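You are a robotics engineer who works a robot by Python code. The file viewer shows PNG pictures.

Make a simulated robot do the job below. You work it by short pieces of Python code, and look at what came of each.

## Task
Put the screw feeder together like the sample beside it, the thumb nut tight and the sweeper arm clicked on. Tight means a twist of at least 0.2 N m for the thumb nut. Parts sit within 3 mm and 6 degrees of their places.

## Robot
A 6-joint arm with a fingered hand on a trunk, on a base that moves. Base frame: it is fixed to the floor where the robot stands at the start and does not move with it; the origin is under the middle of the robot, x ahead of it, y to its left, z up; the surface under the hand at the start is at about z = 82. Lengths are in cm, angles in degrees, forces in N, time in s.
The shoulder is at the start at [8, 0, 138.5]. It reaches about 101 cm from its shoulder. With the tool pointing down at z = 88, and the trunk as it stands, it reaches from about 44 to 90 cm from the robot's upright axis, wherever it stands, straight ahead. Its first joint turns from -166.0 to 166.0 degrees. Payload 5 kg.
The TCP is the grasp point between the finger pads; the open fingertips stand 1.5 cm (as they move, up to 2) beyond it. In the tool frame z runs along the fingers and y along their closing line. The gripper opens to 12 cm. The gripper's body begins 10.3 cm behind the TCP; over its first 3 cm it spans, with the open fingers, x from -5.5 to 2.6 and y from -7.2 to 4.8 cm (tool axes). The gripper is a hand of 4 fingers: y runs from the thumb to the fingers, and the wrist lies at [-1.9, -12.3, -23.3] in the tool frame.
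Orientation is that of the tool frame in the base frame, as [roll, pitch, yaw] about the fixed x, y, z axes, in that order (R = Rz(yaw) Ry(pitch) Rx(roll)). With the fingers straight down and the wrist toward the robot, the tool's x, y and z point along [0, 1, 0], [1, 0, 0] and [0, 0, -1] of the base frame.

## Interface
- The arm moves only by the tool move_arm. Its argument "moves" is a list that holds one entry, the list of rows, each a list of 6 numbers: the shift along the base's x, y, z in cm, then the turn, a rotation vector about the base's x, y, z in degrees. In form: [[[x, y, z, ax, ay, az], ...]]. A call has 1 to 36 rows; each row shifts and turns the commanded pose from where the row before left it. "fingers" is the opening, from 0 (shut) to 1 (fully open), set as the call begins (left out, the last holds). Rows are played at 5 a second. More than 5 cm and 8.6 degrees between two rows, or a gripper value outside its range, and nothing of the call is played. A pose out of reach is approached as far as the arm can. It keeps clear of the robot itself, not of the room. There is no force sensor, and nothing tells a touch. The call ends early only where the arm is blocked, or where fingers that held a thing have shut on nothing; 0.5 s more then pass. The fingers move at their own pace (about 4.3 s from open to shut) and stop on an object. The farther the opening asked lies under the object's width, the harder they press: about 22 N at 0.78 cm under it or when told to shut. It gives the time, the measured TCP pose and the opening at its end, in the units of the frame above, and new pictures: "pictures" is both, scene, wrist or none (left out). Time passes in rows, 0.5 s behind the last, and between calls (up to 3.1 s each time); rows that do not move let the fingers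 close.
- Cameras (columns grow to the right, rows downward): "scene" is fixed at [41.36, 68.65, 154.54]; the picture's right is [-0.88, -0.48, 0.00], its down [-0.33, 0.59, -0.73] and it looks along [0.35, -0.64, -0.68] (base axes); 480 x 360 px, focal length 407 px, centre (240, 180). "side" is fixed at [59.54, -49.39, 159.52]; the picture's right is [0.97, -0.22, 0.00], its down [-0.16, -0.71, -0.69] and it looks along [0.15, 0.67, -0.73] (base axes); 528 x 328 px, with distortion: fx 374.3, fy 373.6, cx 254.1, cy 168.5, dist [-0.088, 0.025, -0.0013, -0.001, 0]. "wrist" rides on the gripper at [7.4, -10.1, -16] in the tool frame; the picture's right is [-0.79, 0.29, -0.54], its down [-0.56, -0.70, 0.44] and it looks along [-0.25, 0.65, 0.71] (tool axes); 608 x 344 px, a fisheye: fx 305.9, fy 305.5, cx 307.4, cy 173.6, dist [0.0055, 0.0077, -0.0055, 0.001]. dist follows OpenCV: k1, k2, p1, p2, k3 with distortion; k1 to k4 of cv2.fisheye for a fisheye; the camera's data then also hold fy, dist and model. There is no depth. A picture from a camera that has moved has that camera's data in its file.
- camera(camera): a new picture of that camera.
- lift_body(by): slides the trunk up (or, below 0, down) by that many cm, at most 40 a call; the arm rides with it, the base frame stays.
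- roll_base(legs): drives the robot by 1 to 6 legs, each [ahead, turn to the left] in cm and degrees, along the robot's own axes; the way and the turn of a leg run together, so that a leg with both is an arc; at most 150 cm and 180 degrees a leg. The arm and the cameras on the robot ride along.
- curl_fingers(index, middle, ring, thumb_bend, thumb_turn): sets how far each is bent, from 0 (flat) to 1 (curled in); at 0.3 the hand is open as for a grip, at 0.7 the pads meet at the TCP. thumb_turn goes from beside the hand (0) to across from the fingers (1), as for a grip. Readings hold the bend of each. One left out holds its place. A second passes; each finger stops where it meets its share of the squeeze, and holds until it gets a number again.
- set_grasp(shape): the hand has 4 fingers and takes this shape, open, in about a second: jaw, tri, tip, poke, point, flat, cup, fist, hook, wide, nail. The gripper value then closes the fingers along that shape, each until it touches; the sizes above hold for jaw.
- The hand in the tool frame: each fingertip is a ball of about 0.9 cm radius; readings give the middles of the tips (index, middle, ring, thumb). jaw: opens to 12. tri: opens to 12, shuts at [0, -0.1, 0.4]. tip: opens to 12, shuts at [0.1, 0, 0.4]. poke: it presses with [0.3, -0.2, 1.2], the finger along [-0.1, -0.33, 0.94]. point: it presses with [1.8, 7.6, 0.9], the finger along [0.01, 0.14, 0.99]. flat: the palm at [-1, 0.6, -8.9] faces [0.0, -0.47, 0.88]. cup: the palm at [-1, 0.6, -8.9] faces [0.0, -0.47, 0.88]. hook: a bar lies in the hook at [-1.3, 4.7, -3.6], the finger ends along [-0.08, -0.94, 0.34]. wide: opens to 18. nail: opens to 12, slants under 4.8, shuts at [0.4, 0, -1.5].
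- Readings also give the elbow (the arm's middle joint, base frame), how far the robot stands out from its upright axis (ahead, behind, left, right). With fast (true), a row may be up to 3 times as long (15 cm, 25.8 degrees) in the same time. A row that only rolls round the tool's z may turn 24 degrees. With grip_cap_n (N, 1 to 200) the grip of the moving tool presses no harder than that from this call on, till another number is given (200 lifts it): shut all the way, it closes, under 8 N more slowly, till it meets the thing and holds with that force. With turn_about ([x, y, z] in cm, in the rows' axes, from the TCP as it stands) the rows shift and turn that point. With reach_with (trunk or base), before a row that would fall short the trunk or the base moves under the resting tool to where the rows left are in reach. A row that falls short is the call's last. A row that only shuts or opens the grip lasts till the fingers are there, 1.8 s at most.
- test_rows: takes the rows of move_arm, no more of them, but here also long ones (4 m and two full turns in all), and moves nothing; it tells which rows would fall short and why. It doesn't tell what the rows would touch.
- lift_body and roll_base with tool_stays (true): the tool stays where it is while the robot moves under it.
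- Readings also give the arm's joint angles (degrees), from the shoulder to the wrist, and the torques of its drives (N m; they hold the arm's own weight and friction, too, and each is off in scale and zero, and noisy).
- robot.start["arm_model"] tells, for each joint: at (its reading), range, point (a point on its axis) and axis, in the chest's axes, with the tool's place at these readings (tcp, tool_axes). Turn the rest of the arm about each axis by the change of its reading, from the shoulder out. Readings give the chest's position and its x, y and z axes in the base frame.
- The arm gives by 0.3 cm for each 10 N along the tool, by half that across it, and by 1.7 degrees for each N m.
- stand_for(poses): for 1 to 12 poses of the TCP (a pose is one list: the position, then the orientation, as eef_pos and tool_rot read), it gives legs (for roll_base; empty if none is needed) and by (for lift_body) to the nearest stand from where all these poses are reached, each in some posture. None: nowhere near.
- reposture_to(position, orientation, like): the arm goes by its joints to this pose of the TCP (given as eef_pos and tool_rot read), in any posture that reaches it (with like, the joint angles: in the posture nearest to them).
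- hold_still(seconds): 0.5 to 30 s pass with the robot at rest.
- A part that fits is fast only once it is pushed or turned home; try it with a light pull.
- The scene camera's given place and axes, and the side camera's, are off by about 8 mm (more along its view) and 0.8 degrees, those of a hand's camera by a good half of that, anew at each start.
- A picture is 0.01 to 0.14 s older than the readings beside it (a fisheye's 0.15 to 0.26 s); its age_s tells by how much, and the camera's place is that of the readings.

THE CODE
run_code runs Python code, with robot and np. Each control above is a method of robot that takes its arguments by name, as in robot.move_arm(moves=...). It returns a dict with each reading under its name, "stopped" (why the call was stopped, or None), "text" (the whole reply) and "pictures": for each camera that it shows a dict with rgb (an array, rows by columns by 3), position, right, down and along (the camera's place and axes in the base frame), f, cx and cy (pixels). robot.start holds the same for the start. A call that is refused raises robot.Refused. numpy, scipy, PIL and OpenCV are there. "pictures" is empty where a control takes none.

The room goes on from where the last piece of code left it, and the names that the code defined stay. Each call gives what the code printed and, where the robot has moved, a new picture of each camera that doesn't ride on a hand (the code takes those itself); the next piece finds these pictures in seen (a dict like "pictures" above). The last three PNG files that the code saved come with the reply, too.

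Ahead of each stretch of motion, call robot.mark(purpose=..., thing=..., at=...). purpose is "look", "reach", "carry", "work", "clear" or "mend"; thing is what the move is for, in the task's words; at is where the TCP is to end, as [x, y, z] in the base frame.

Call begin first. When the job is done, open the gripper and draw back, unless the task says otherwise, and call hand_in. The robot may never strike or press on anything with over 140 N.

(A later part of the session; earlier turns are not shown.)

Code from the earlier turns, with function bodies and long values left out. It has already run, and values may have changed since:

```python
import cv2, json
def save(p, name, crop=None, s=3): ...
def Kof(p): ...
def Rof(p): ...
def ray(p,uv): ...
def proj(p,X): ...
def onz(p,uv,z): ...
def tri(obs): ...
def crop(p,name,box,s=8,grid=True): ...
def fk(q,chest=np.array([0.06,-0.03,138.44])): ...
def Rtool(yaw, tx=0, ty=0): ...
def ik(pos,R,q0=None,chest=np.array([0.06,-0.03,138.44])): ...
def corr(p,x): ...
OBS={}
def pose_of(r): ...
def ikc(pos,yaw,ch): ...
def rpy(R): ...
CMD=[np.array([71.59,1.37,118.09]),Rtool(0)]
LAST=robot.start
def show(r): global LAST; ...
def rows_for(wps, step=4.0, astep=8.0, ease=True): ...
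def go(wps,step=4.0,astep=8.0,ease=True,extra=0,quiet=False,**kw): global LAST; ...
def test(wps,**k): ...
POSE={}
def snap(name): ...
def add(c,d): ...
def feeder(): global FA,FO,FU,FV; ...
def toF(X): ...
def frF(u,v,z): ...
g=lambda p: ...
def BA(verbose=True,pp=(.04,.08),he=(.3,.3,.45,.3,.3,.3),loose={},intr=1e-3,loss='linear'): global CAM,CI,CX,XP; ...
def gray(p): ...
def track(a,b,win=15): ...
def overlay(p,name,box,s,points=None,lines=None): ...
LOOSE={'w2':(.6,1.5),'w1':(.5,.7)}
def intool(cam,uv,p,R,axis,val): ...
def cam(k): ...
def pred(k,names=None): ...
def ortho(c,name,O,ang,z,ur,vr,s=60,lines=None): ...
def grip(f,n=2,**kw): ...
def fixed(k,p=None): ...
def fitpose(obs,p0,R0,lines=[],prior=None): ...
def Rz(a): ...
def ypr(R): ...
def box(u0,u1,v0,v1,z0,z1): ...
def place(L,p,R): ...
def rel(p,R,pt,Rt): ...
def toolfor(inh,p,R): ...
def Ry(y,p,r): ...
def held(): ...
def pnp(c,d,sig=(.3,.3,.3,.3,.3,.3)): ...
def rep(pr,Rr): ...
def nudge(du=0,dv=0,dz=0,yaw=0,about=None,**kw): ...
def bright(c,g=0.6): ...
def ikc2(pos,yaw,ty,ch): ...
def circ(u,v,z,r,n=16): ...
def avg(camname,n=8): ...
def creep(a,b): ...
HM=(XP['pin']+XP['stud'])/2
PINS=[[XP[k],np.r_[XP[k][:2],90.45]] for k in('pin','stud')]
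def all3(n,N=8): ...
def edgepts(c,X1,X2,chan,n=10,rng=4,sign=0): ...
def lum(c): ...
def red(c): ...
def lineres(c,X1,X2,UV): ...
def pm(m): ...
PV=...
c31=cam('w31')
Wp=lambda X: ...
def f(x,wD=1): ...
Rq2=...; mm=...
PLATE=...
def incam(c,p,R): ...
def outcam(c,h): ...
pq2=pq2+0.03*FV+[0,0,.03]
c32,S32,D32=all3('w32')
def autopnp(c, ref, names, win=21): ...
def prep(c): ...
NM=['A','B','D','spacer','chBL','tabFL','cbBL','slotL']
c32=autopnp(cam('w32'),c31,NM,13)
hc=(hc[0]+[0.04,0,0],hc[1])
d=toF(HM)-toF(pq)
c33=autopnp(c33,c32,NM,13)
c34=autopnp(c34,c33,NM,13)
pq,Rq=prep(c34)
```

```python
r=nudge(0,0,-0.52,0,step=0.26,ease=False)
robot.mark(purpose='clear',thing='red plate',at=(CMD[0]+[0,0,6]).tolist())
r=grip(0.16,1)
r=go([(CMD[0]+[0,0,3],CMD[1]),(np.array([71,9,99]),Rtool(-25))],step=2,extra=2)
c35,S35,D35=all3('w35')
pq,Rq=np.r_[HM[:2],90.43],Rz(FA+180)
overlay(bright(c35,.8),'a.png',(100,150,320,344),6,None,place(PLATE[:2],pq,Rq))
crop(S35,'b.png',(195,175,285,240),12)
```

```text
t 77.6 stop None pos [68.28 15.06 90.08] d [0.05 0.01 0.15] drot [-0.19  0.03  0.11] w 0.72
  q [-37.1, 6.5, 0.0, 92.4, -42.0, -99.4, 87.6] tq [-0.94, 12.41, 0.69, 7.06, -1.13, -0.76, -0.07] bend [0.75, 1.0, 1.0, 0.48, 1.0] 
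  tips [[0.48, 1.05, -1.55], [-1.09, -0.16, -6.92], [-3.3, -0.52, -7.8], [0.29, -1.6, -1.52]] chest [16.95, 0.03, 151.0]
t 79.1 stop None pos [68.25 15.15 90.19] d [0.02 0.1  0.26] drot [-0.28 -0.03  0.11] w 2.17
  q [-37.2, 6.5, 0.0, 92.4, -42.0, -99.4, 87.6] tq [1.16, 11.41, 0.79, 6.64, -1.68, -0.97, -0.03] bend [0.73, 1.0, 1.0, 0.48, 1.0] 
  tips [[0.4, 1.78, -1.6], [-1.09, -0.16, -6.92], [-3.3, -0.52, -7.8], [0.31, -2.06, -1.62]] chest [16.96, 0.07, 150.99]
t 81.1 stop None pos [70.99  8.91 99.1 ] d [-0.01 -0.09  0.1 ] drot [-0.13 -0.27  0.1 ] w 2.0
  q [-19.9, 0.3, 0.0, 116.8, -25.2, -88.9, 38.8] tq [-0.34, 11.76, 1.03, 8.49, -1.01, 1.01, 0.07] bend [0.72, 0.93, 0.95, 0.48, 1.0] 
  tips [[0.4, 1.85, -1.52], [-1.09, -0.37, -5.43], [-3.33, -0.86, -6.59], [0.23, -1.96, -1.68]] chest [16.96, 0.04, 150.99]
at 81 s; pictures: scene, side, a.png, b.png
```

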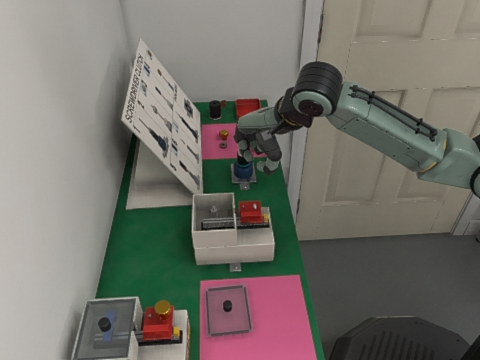

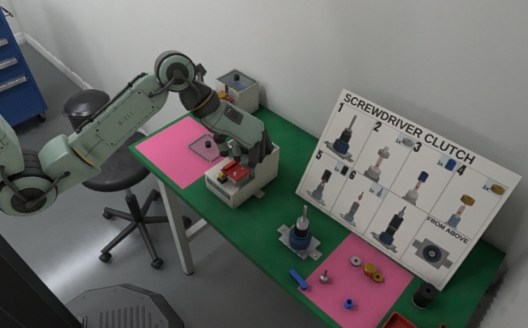

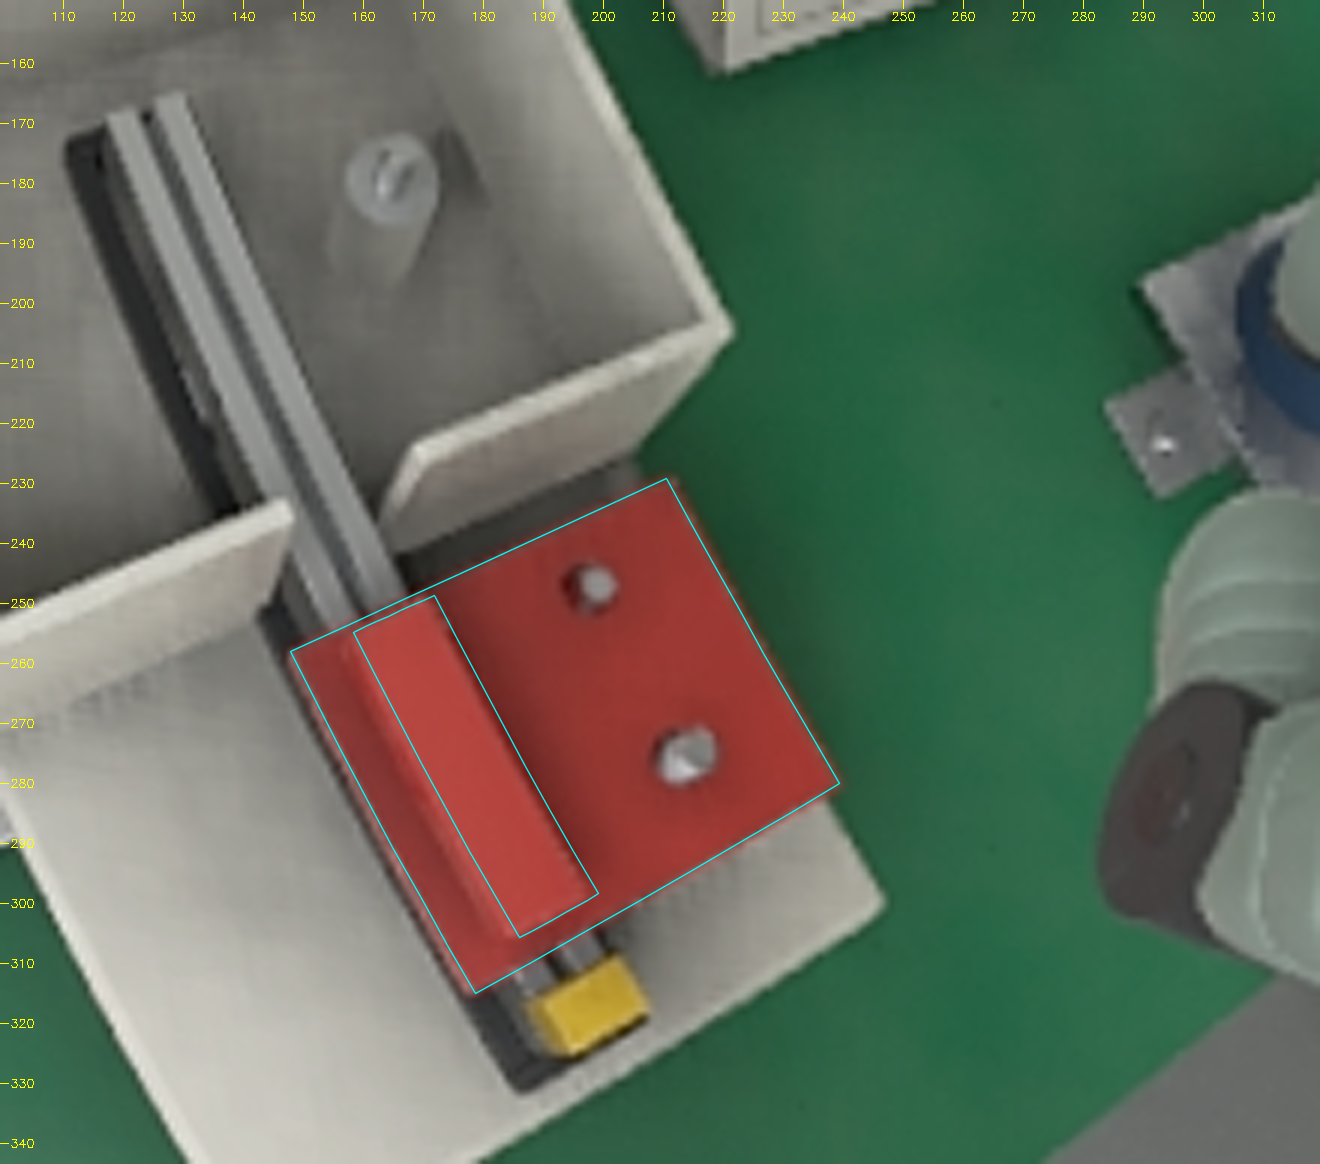

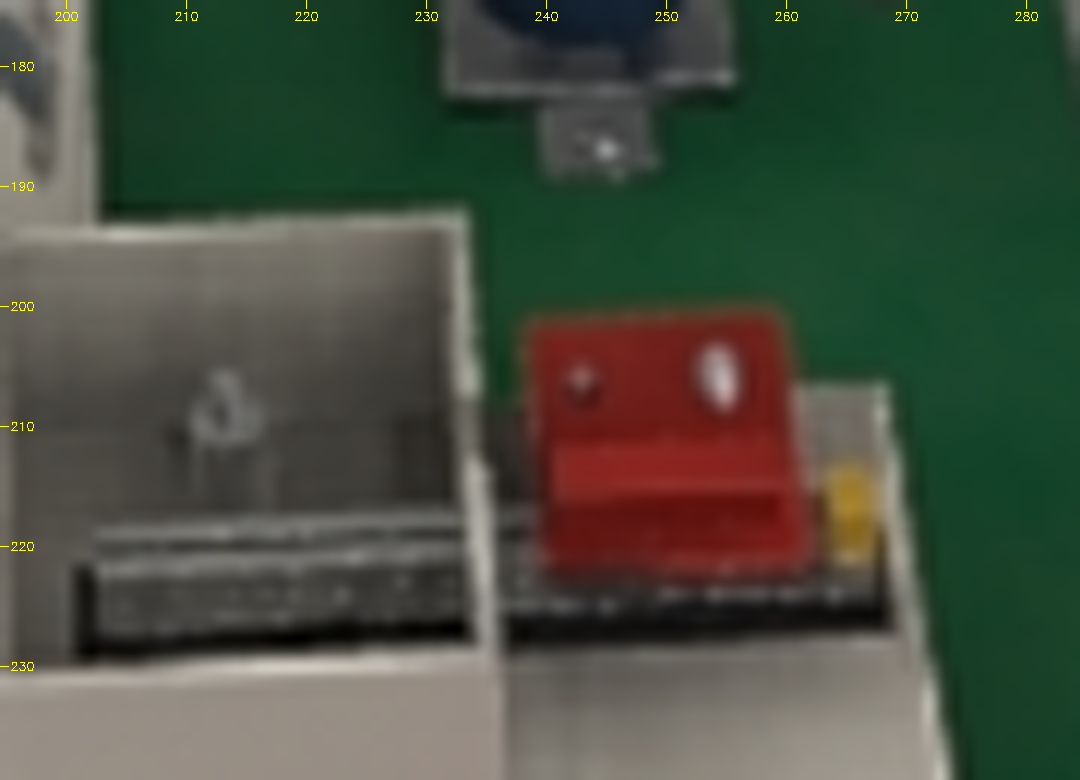

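```python
add('w35',{'C':(222.3,205),'slotL':(148.7,235.6),'slotR':(169.7,225.8),'pin':(199.2,247),'stud':(215.8,274.2),'spacer':(165,179.4),'F':(247.3,299.8),'chBL':(110.3,172.8),'tabBL':(283.3,217),'tabFL':(293,232.7),'cbBL':(289.5,196.3)})
BA(False,loose=LOOSE,pp=(.07,.13));feeder();RF=Rz(FA)
for k in 'post spacer pin stud'.split(): print(k,toF(XP[k]),{c:tuple(np.round(proj(CAM[c],XP[k])-uv,1).tolist()) for c,uv in OBS[k].items()})
print(XP['nut'],XP['spindle'],XP['hub'],XP['armtip'])
print('bit',tri([(CAM['w0'],(309,274)),(CAM['S'],(254.3,136)),(CAM['D'],(326,269.5))]))
robot.mark(purpose='reach',thing='thumb nut',at=[94.45,-16.3,84.75])
r=robot.set_grasp(shape='tri');show(r)
w=[((75,4,101),Rtool(-20)),((90,-12,101),Rtool(0)),((94.4,-16.3,93),Rtool(0)),((94.4,-16.3,88),Rtool(0))]
test(w+[((94.4,-16.3,84.6),Rtool(0))])
```

```text
cost 267.2393626959605 409
[[-0.45 -0.26 -0.58  0.9  -0.14  0.26]
 [ 0.46 -0.21 -0.71 -0.23  0.03 -0.32]
 [ 0.03  0.41  0.74 -0.26 -0.11  0.12]] [-0.  0. -0.] 
sd [0.11 0.08 0.12 0.11 0.1  0.11 0.   0.   0.  ]
w0 [ 0.03 -0.03 -0.02 -0.   -0.   -0.04]
w1 [-0.12  0.05 -0.03  0.05 -0.02  0.16]
w2 [ 0.5   0.47 -0.34  1.23 -0.64 -1.25]
w3 [-0.05  0.07  0.06  0.02 -0.05 -0.01]
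w4 [-0.03  0.    0.02 -0.01 -0.05 -0.01]
w5 [-0.    0.04 -0.02 -0.11  0.03  0.01]
w7 [-0.07 -0.01  0.01  0.02  0.04  0.03]
w8 [ 0.06  0.08 -0.   -0.2  -0.    0.06]
w9 [ 0.02  0.04 -0.04 -0.    0.    0.09]
w11 [ 0.02  0.03 -0.04 -0.02  0.   -0.1 ]
w13 [ 0.01 -0.11  0.07  0.21  0.11  0.02]
w14 [ 0.03 -0.01 -0.01  0.02 -0.02 -0.04]
w31 [ 0.05 -0.03 -0.02 -0.05  0.01  0.08]
w35 [-0.03 -0.    0.01  0.01 -0.09 -0.04]
ang 32.59672113857406 32.58997247768099
FO [71.68 17.33  0.  ]
post [ 4.49 -2.98 91.57] {'w0': (-0.1, -0.9), 'S': (0.1, -0.3), 'w1': (0.1, 0.4), 'w2': (0.0, -0.0), 'w3': (0.2, 0.0), 'w8': (-0.1, 0.7), 'w7': (-0.2, -0.2), 'w11': (-0.1, 0.1), 'w31': (0.3, -0.2)}
spacer [ 4.47 -2.98 90.55] {'w2': (-0.1, -0.1), 'w1': (-0.1, -0.5), 'w3': (0.3, -0.3), 'w8': (0.1, 0.6), 'w9': (0.4, -0.0), 'w7': (-0.1, -0.2), 'w13': (0.3, -0.0), 'w11': (-0.0, 0.1), 'w31': (-0.4, 0.2), 'w35': (0.1, 0.1)}
pin [-1.98 -2.8  91.2 ] {'w1': (-0.2, 0.2), 'w2': (0.3, -0.1), 'w35': (-0.2, -0.2)}
stud [-4.46 -2.77 91.61] {'w0': (0.6, 0.2), 'S': (-0.5, 0.0), 'w1': (-0.2, -0.0), 'w2': (0.2, 0.4), 'w35': (-0.2, -0.3)}
[ 94.47 -16.34  84.81] [81.58 -4.67 96.51] [ 79.12 -16.25  83.57] [ 77.24 -12.08  83.38]
bit (array([ 83.85, -15.65,  87.3 ]), [array([-0. ,  0.1]), array([-0., -0.]), array([ 0.1, -0. ])])
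t 82.0 stop None pos [70.99  8.9  99.07] d [-0.01 -0.1   0.07] drot [-0.13 -0.27 -0.  ] w 11.2
  q [-20.0, 0.3, 0.0, 116.8, -25.3, -88.9, 39.0] tq [-0.09, 12.05, 1.13, 8.63, -0.91, 1.03, 0.09] bend [0.31, 0.32, 0.95, 0.34, 0.98] 
  tips [[1.02, 6.6, 0.51], [-1.22, 6.57, 0.48], [-3.33, -0.86, -6.59], [0.05, -6.75, 0.27]] chest [16.97, 0.01, 150.99]
every row is in reach
fingertips at the last pose, as now bent (base frame): [[100.8, -15.3, 84.1], [101.3, -17.5, 84.2], [93.6, -19.7, 91.3], [87.4, -16.4, 84.5]]
at 82 s; pictures: scene, side
```

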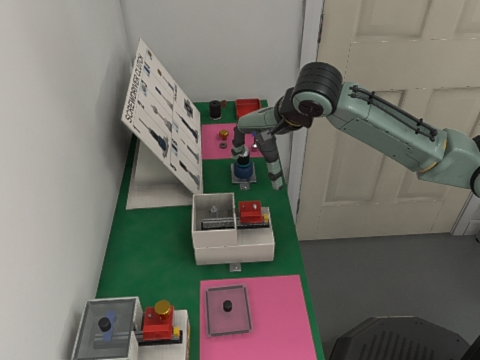

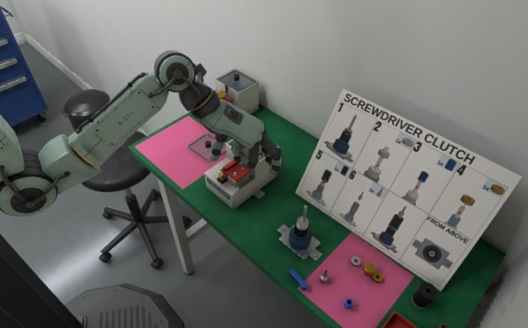

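```python
r=go(w,fingers=0.33,grip_cap_n=12,extra=2)
c36,S36,D36=all3('w36')
NUT=[circ(0,0,2.6,1.4,32),circ(0,0,1.4,1.4,32),circ(0,0,0,.8,24)]
overlay(bright(c36,.8),'a.png',(220,160,380,310),7,pred('w36'),place(NUT[:1],XP['nut']-[0,0,2.6],np.eye(3)))
crop(bright(c36,.8),'b.png',(240,210,310,280),14)
```

```text
t 85.1 stop None pos [ 94.3  -16.34  88.06] d [-0.1  -0.04  0.06] drot [0.1 0.  0.2] w 3.96
  q [17.8, 35.7, 0.0, 46.0, 14.8, -47.1, -24.8] tq [-0.05, 26.15, 0.53, 9.39, 0.19, 1.16, 0.11] bend [0.57, 0.57, 0.95, 0.57, 1.0] 
  tips [[1.16, 2.82, 0.5], [-1.12, 2.91, 0.54], [-3.29, -0.82, -6.45], [-0.01, -2.99, 0.21]] chest [16.96, 0.01, 150.99]
at 85 s; pictures: scene, side, a.png, b.png
```

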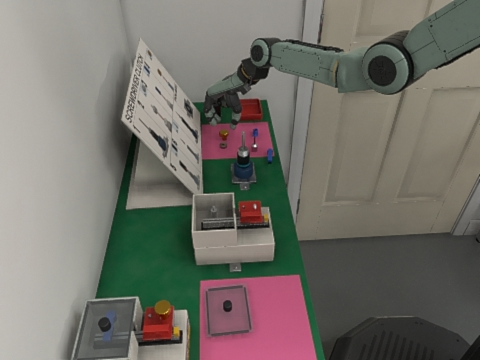

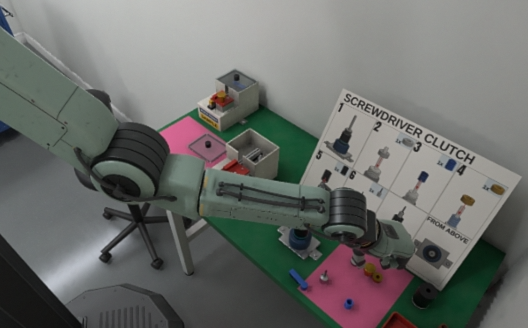

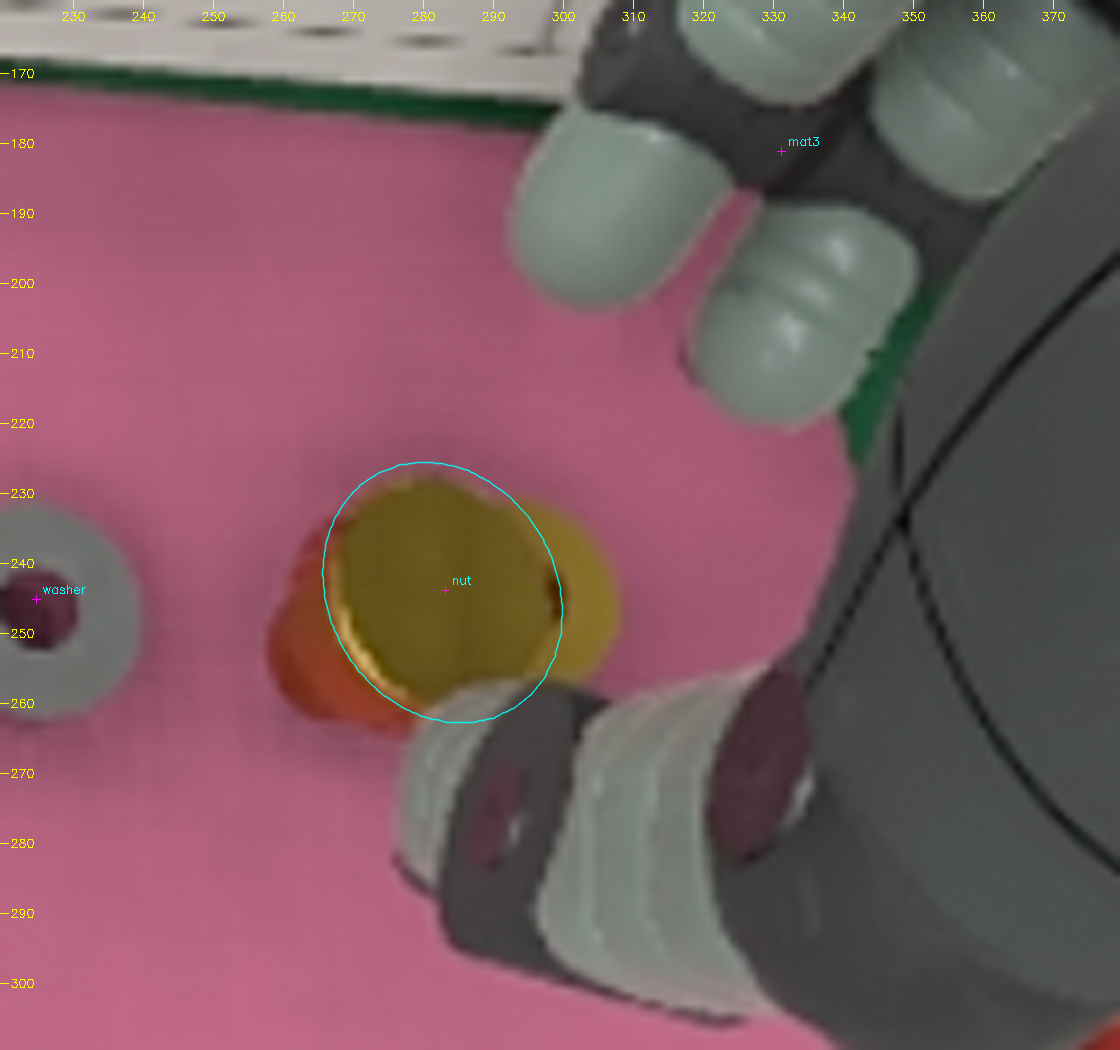

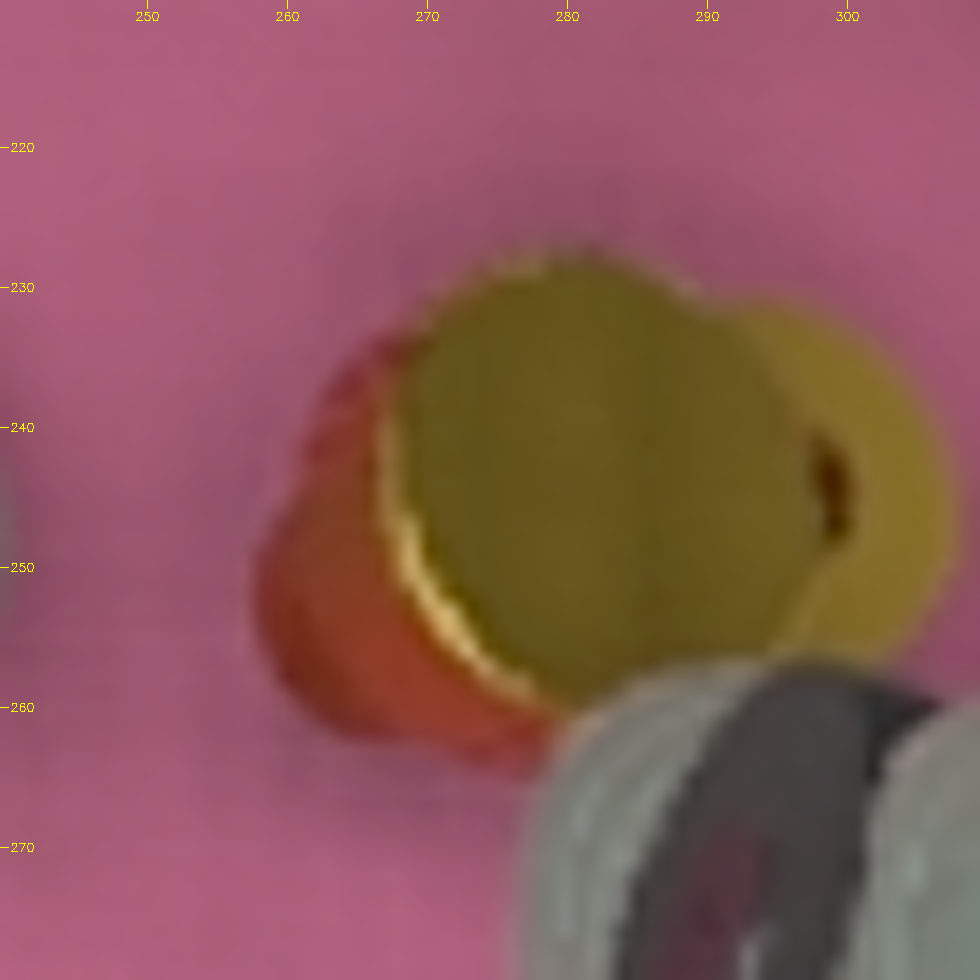

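```python
NC=onz(c36,(282.8,244.6),84.81);print(NC)
NUT=[circ(0,0,2.6,1.3,32),circ(0,0,1.5,1.3,32),circ(0,0,0,.8,24)]
overlay(bright(c36,.8),'b.png',(240,210,310,280),10,None,place(NUT,NC-[0,0,2.6],np.eye(3)))
G=NC+[-0.1,0,0];G[2]=84.72
r=go([(G+[0.05,0.02,-0.03],Rtool(0))],step=1.2)
r=grip(0,2,grip_cap_n=12)
c37,S37,D37=all3('w37')
overlay(bright(c37,.8),'a.png',(260,170,370,280),10,None,place(NUT[:1],NC-[0,0,2.6],np.eye(3)))
```

```text
[ 94.39 -16.33  84.81]
t 86.3 stop None pos [ 94.26 -16.31  84.69] d [-0.08  0.    0.  ] drot [0.1 0.  0.2] w 3.96
  q [17.8, 38.8, 0.0, 34.2, 17.4, -38.7, -28.2] tq [-0.69, 26.78, 0.43, 8.78, 0.21, 0.98, 0.03] bend [0.57, 0.57, 0.95, 0.57, 1.0] 
  tips [[1.16, 2.82, 0.5], [-1.12, 2.91, 0.54], [-3.29, -0.82, -6.45], [-0.01, -2.99, 0.21]] chest [16.99, -0.01, 150.99]
t 88.4 stop None pos [ 94.23 -16.3   84.71] d [-0.11  0.01  0.02] drot [ 0.  -0.   0.2] w 1.68
  q [17.8, 38.8, 0.0, 34.4, 17.3, -38.8, -28.2] tq [-0.33, 27.83, 0.01, 9.02, 0.41, 0.91, 0.06] bend [0.65, 0.65, 1.0, 0.64, 1.0] 
  tips [[1.16, 1.68, 0.56], [-1.12, 1.7, 0.43], [-3.34, -0.72, -7.4], [0.03, -1.97, 0.26]] chest [16.97, -0.01, 150.99]
at 88 s; pictures: scene, side, b.png, a.png
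```

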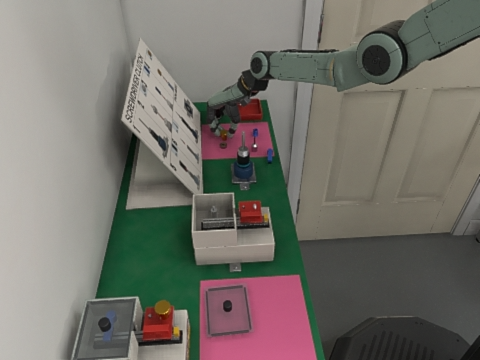

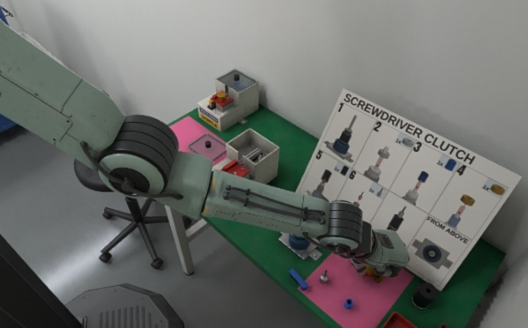

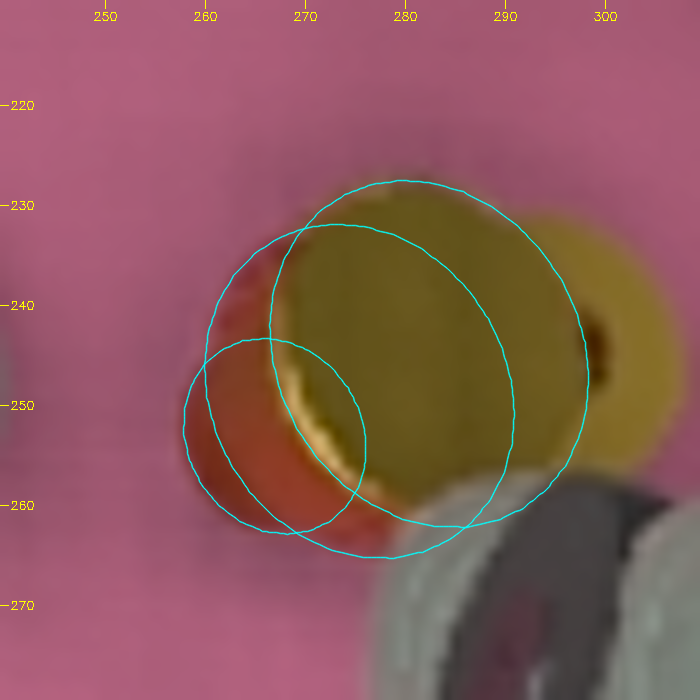

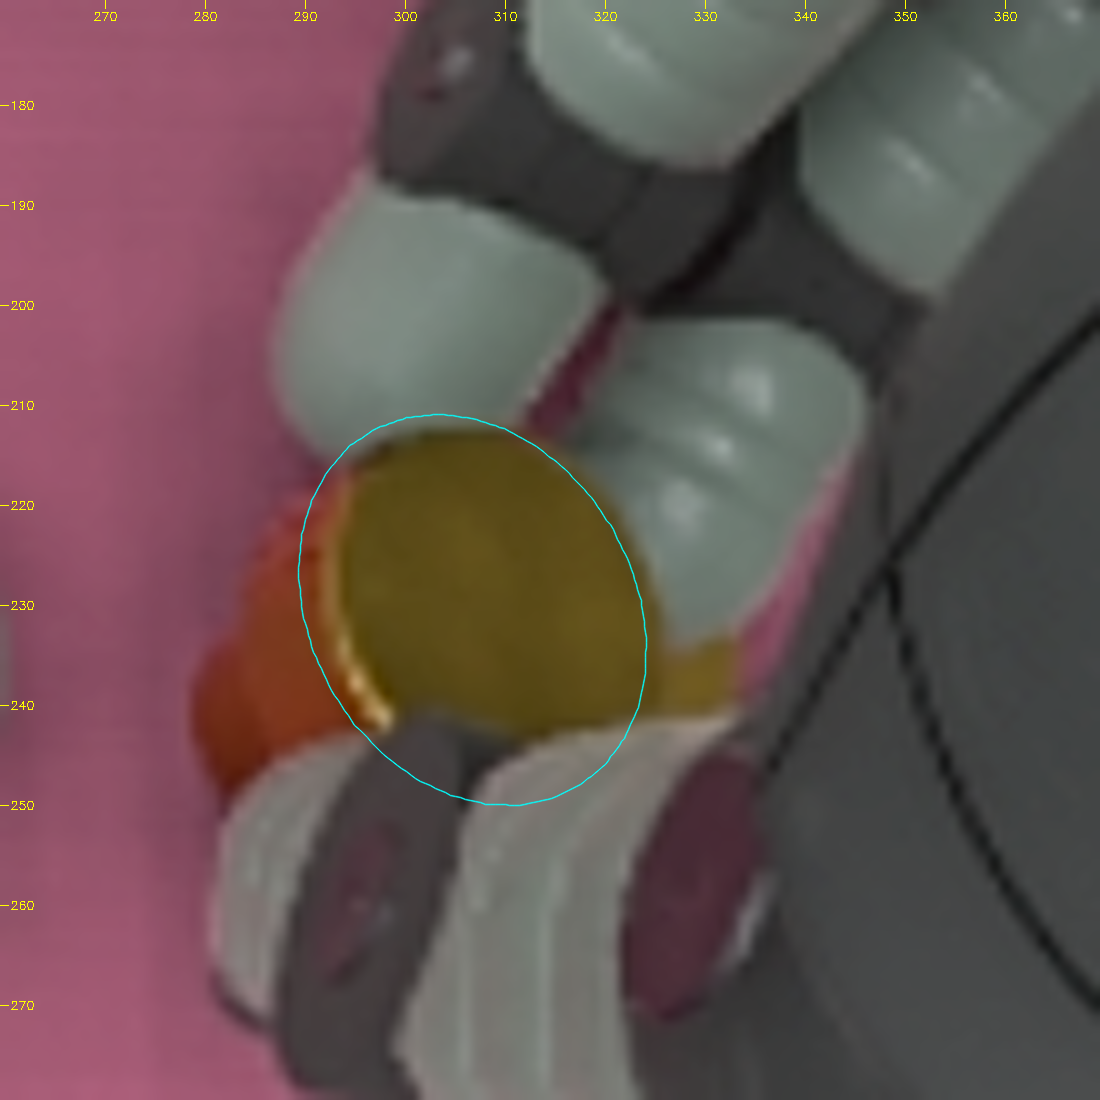

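```python
ST=XP['stud'].copy();ST[:2]=frF(-4.46,-2.78,0)[:2]
ch=np.array(LAST['chest position'])
for z in (95.5,94,93.5):
    print(z,[(y,round(ikc2((ST[0],ST[1],z),y,0,ch)[0][5],1),ikc2((ST[0],ST[1],z),y,0,ch)[1]) for y in (-80,-70,-60,90,100,110,120)])
w=[((94.3,-16.3,89),Rtool(0)),((92,-14,101),Rtool(10)),((78,2,101.5),Rtool(65)),((ST[0]+1,ST[1]-1,97.5),Rtool(92)),((ST[0],ST[1],95.2),Rtool(100))]
test(w,step=3.5)
```

```text
95.5 [(-80, np.float64(-115.0), 0.64), (-70, np.float64(-111.4), 0.0), (-60, np.float64(-106.1), 0.0), (90, np.float64(-103.8), 0.0), (100, np.float64(-108.5), 0.0), (110, np.float64(-112.8), 0.0), (120, np.float64(-115.0), 1.02)]
94 [(-80, np.float64(-114.4), 0.0), (-70, np.float64(-109.5), 0.0), (-60, np.float64(-104.1), 0.0), (90, np.float64(-101.9), 0.0), (100, np.float64(-106.6), 0.0), (110, np.float64(-111.0), 0.0), (120, np.float64(-115.0), 0.0)]
93.5 [(-80, np.float64(-113.8), 0.0), (-70, np.float64(-108.9), 0.0), (-60, np.float64(-103.5), 0.0), (90, np.float64(-101.3), 0.0), (100, np.float64(-105.9), 0.0), (110, np.float64(-110.3), 0.0), (120, np.float64(-114.4), 0.0)]
every row is in reach
fingertips at the last pose, as now bent (base frame): [[68.0, 14.1, 94.8], [70.2, 14.4, 94.8], [72.7, 12.5, 102.7], [69.7, 10.6, 95.0]]
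at 88 s; pictures: scene, side
```

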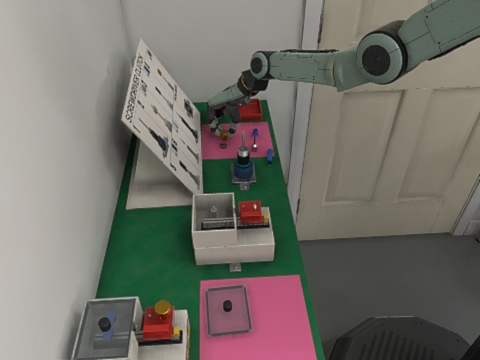

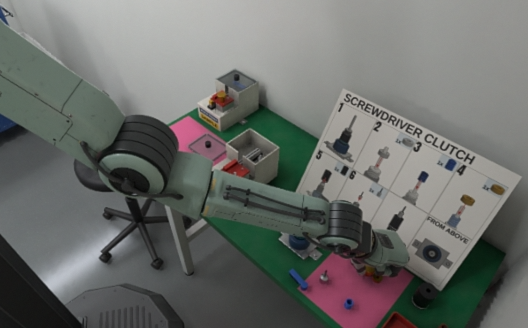

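```python
robot.mark(purpose='carry',thing='thumb nut',at=[ST[0],ST[1],93.9])
w[-1]=((ST[0],ST[1],95.2),Rtool(108));w[-2]=(w[-2][0],Rtool(96))
r=go(w,step=3.5,extra=2)
c38,S38,D38=all3('w38')
overlay(bright(c38,.8),'a.png',(200,100,400,300),6,pred('w38'),place(PLATE[:2],pq,Rq))
crop(bright(S38,.8),'b.png',(220,165,290,230),14)
crop(bright(D38,.8),'c.png',(205,135,275,200),14)
```

```text
t 92.7 stop None pos [69.25 12.59 95.29] d [-0.17  0.01  0.09] drot [ 0.12 -0.38  0.2 ] w 1.62
  q [-1.7, 17.7, 0.0, 87.5, 38.5, -111.8, -94.0] tq [0.24, 18.58, 0.4, 7.71, 1.07, -0.3, 0.14] bend [0.65, 0.65, 1.0, 0.64, 1.0] 
  tips [[1.16, 1.68, 0.56], [-1.15, 1.58, 0.48], [-3.29, -0.52, -7.8], [0.0, -1.89, 0.3]] chest [16.94, 0.02, 150.99]
at 93 s; pictures: scene, side, a.png, b.png, c.png
```

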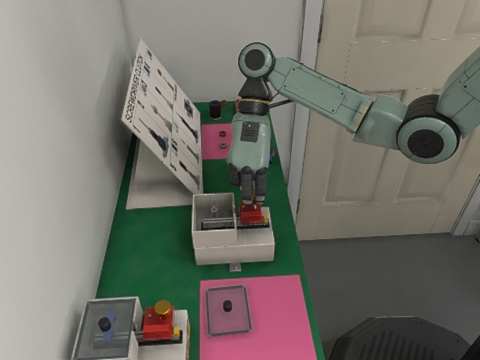

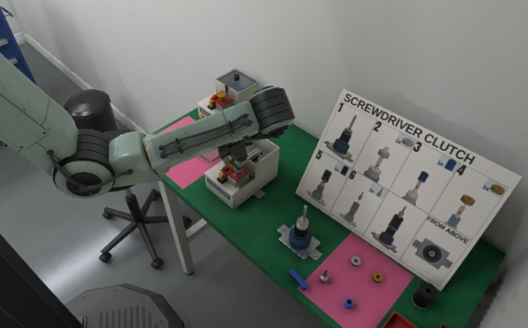

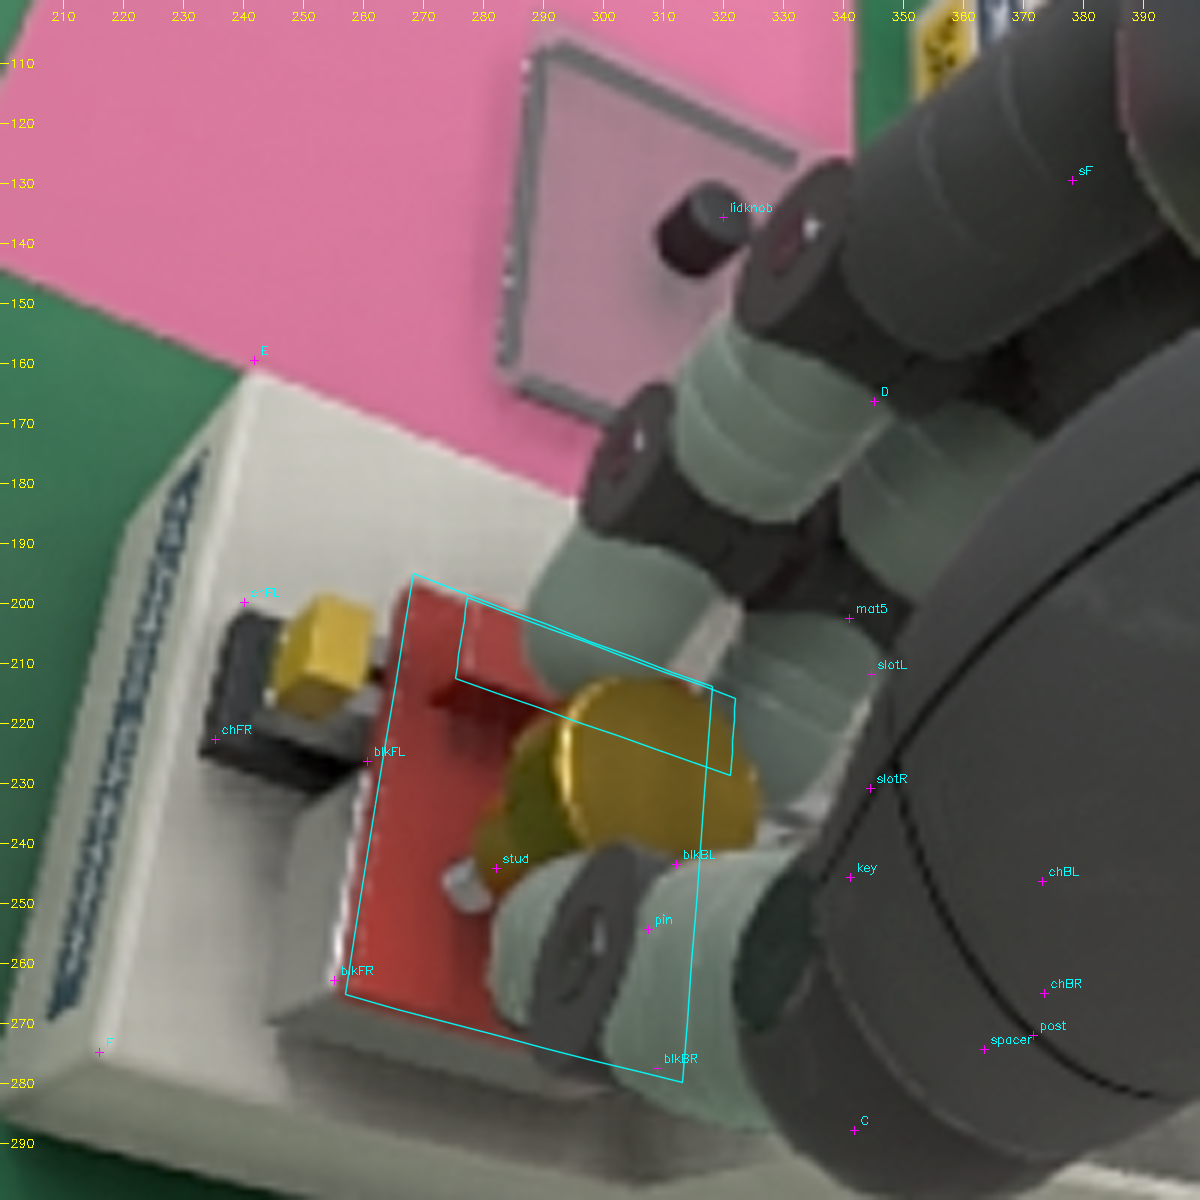

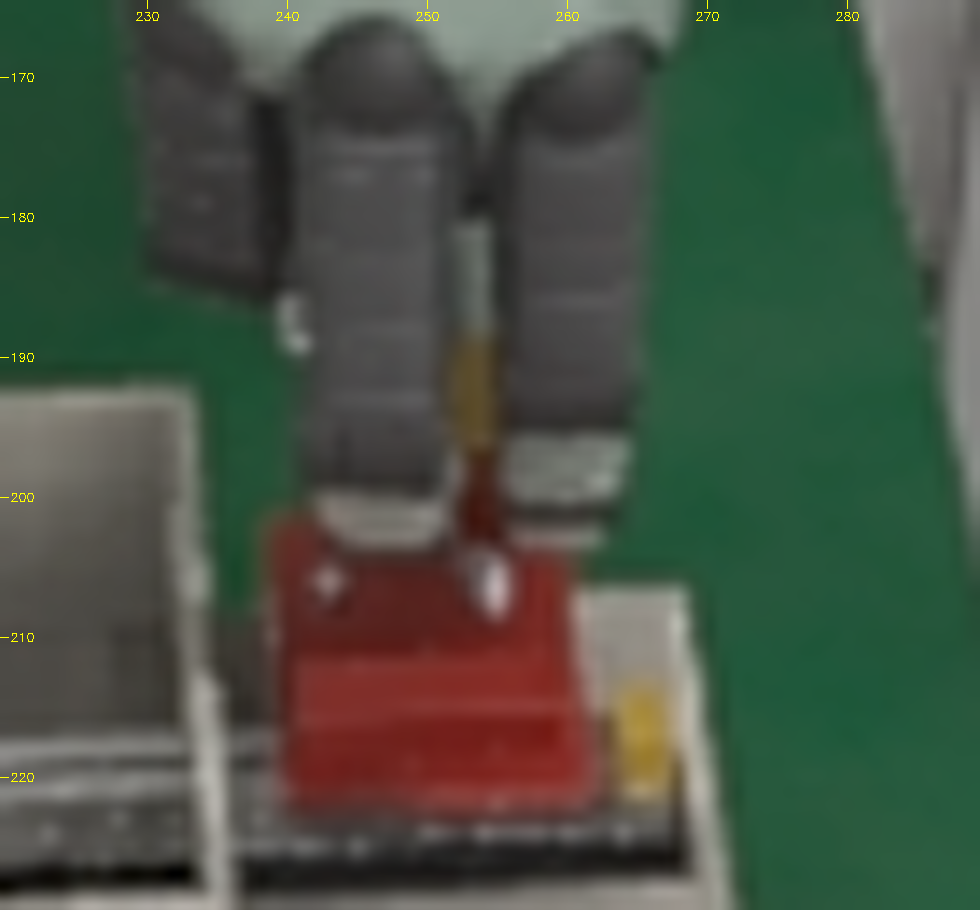

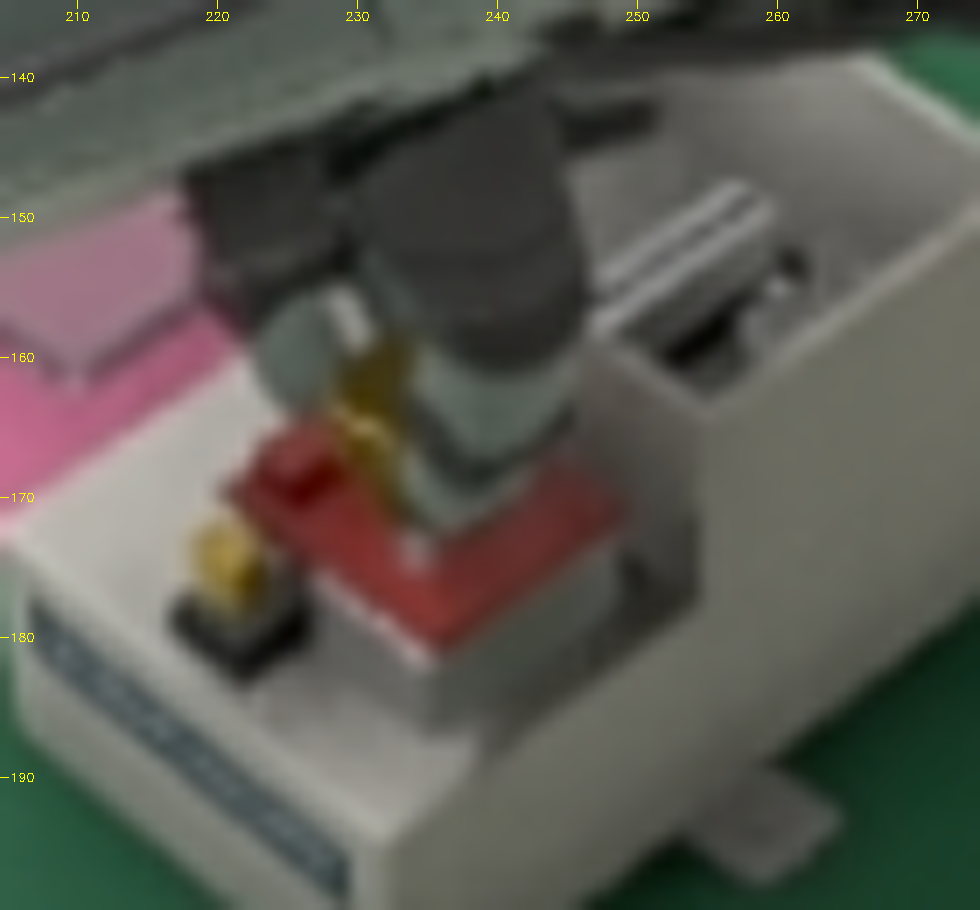

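```python
N37=onz(c37,(308.8,231.6),84.81);hn=incam(c37,N37-[0,0,2.6],np.eye(3))
pn,Rn=outcam(c38,hn);print(toF(pn),Rn[:,2])
overlay(bright(c38,.8),'a.png',(225,190,335,280),12,{k:proj(c38,XP[k]) for k in('chFL','chFR','stud')},place(NUT,pn,Rn)+place([circ(0,0,0,.3)],np.r_[ST[:2],90.86],np.eye(3)))
crop(bright(c38,.8),'b.png',(225,190,335,280),12)
overlay(bright(c37,.8),'c.png',(265,195,335,265),12,None,place(NUT,N37-[0,0,2.6],np.eye(3)))
```

```text
[-4.55 -2.99 92.72] [-0. -0.  1.]
at 93 s; pictures: a.png, b.png, c.png
```

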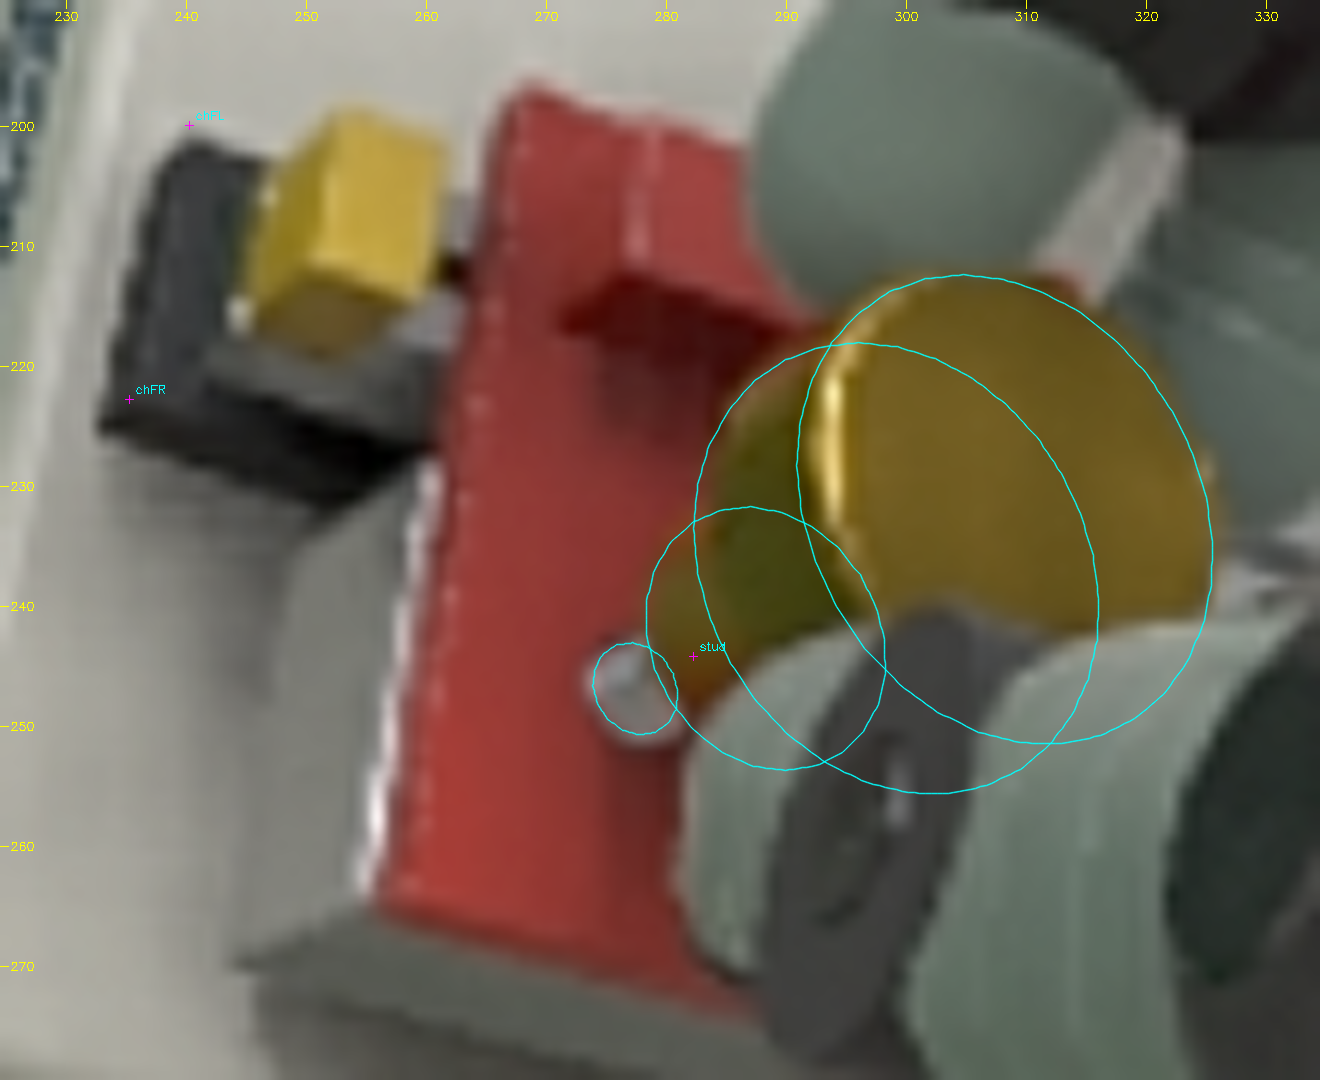

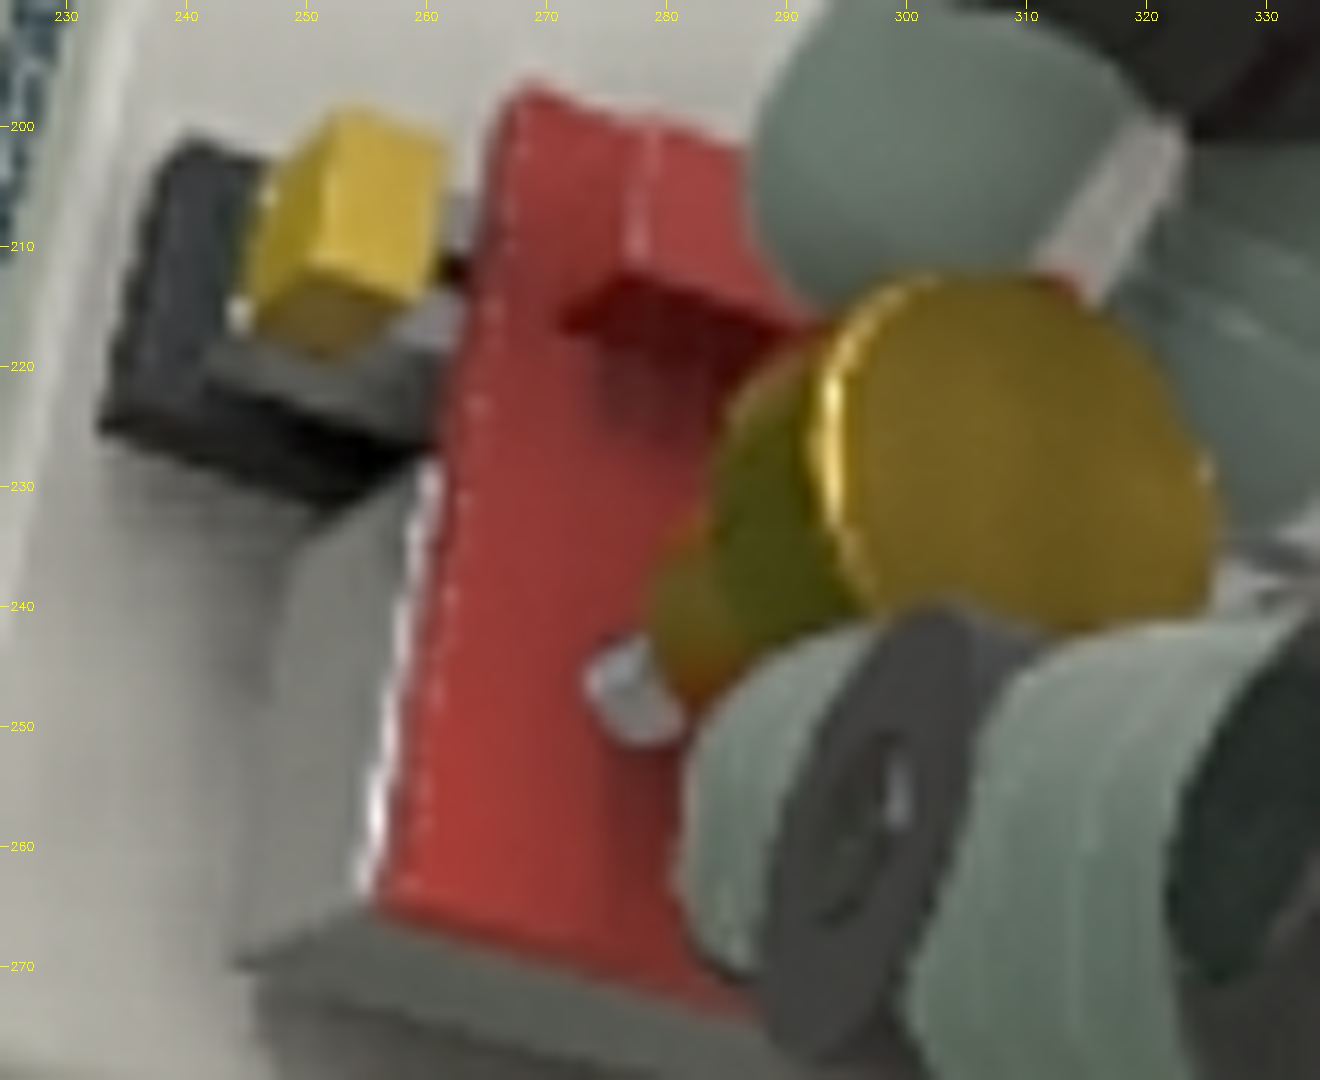

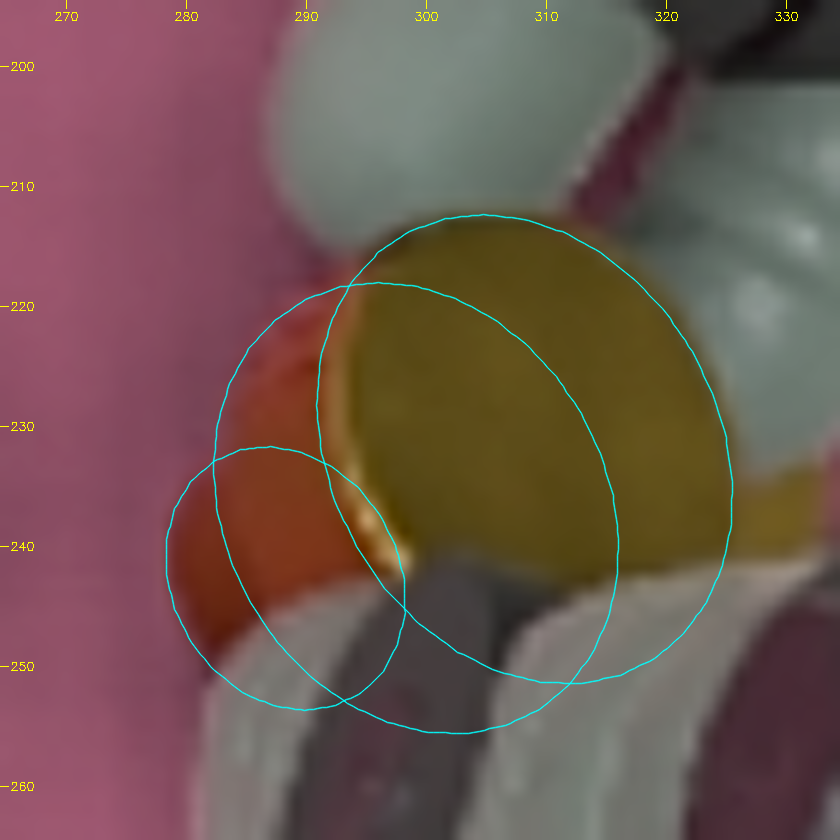

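```python
for k,c in (('w37',c37),('w38',c38)):
    (p,R),_=POSE[k];print(k,R.T@(c['position']-p),R.T@(outcam(c,hn)[0]-p),p)
print(N37,NC,toF(p),toF(CMD[0]),toF(ST))
c38p=pnp(c38,{'chFL':(240.3,200.7),'chFR':(235.3,222.5),'E':(241.5,160),'F':(215.7,275.5),'lidknob':(319.3,135),'blkFR':(254.7,264)},(.08,.08,.08,.15,.15,.15))
print(toF(outcam(c38p,hn)[0]),proj(c38p,np.r_[ST[:2],90.86]),proj(c38,np.r_[ST[:2],90.86]))
overlay(bright(S38,.8),'b.png',(235,180,275,215),22,None,place(NUT,*outcam(c38p,hn)))
overlay(bright(D38,.8),'c.png',(215,150,255,185),22,None,place(NUT,*outcam(c38p,hn)))
```

```text
w37 [  6.75  -9.7  -15.29] [-0.16  0.13  2.5 ] [ 94.23 -16.3   84.71]
w38 [  6.75 -10.09 -15.25] [-0.11 -0.28  2.57] [69.25 12.59 95.29]
[ 94.36 -16.46  84.81] [ 94.39 -16.33  84.81] [-4.6  -2.68 95.29] [-4.46 -2.78 95.2 ] [-4.46 -2.78 91.61]
pnp [-0.   -0.05  0.04 -0.06  0.05  0.06] shift [-0.04  0.05 -0.01] rms 0.423014622710041
[-4.53 -2.94 92.72] [277.24 247.34] [277.43 246.85]
at 93 s; pictures: b.png, c.png
```

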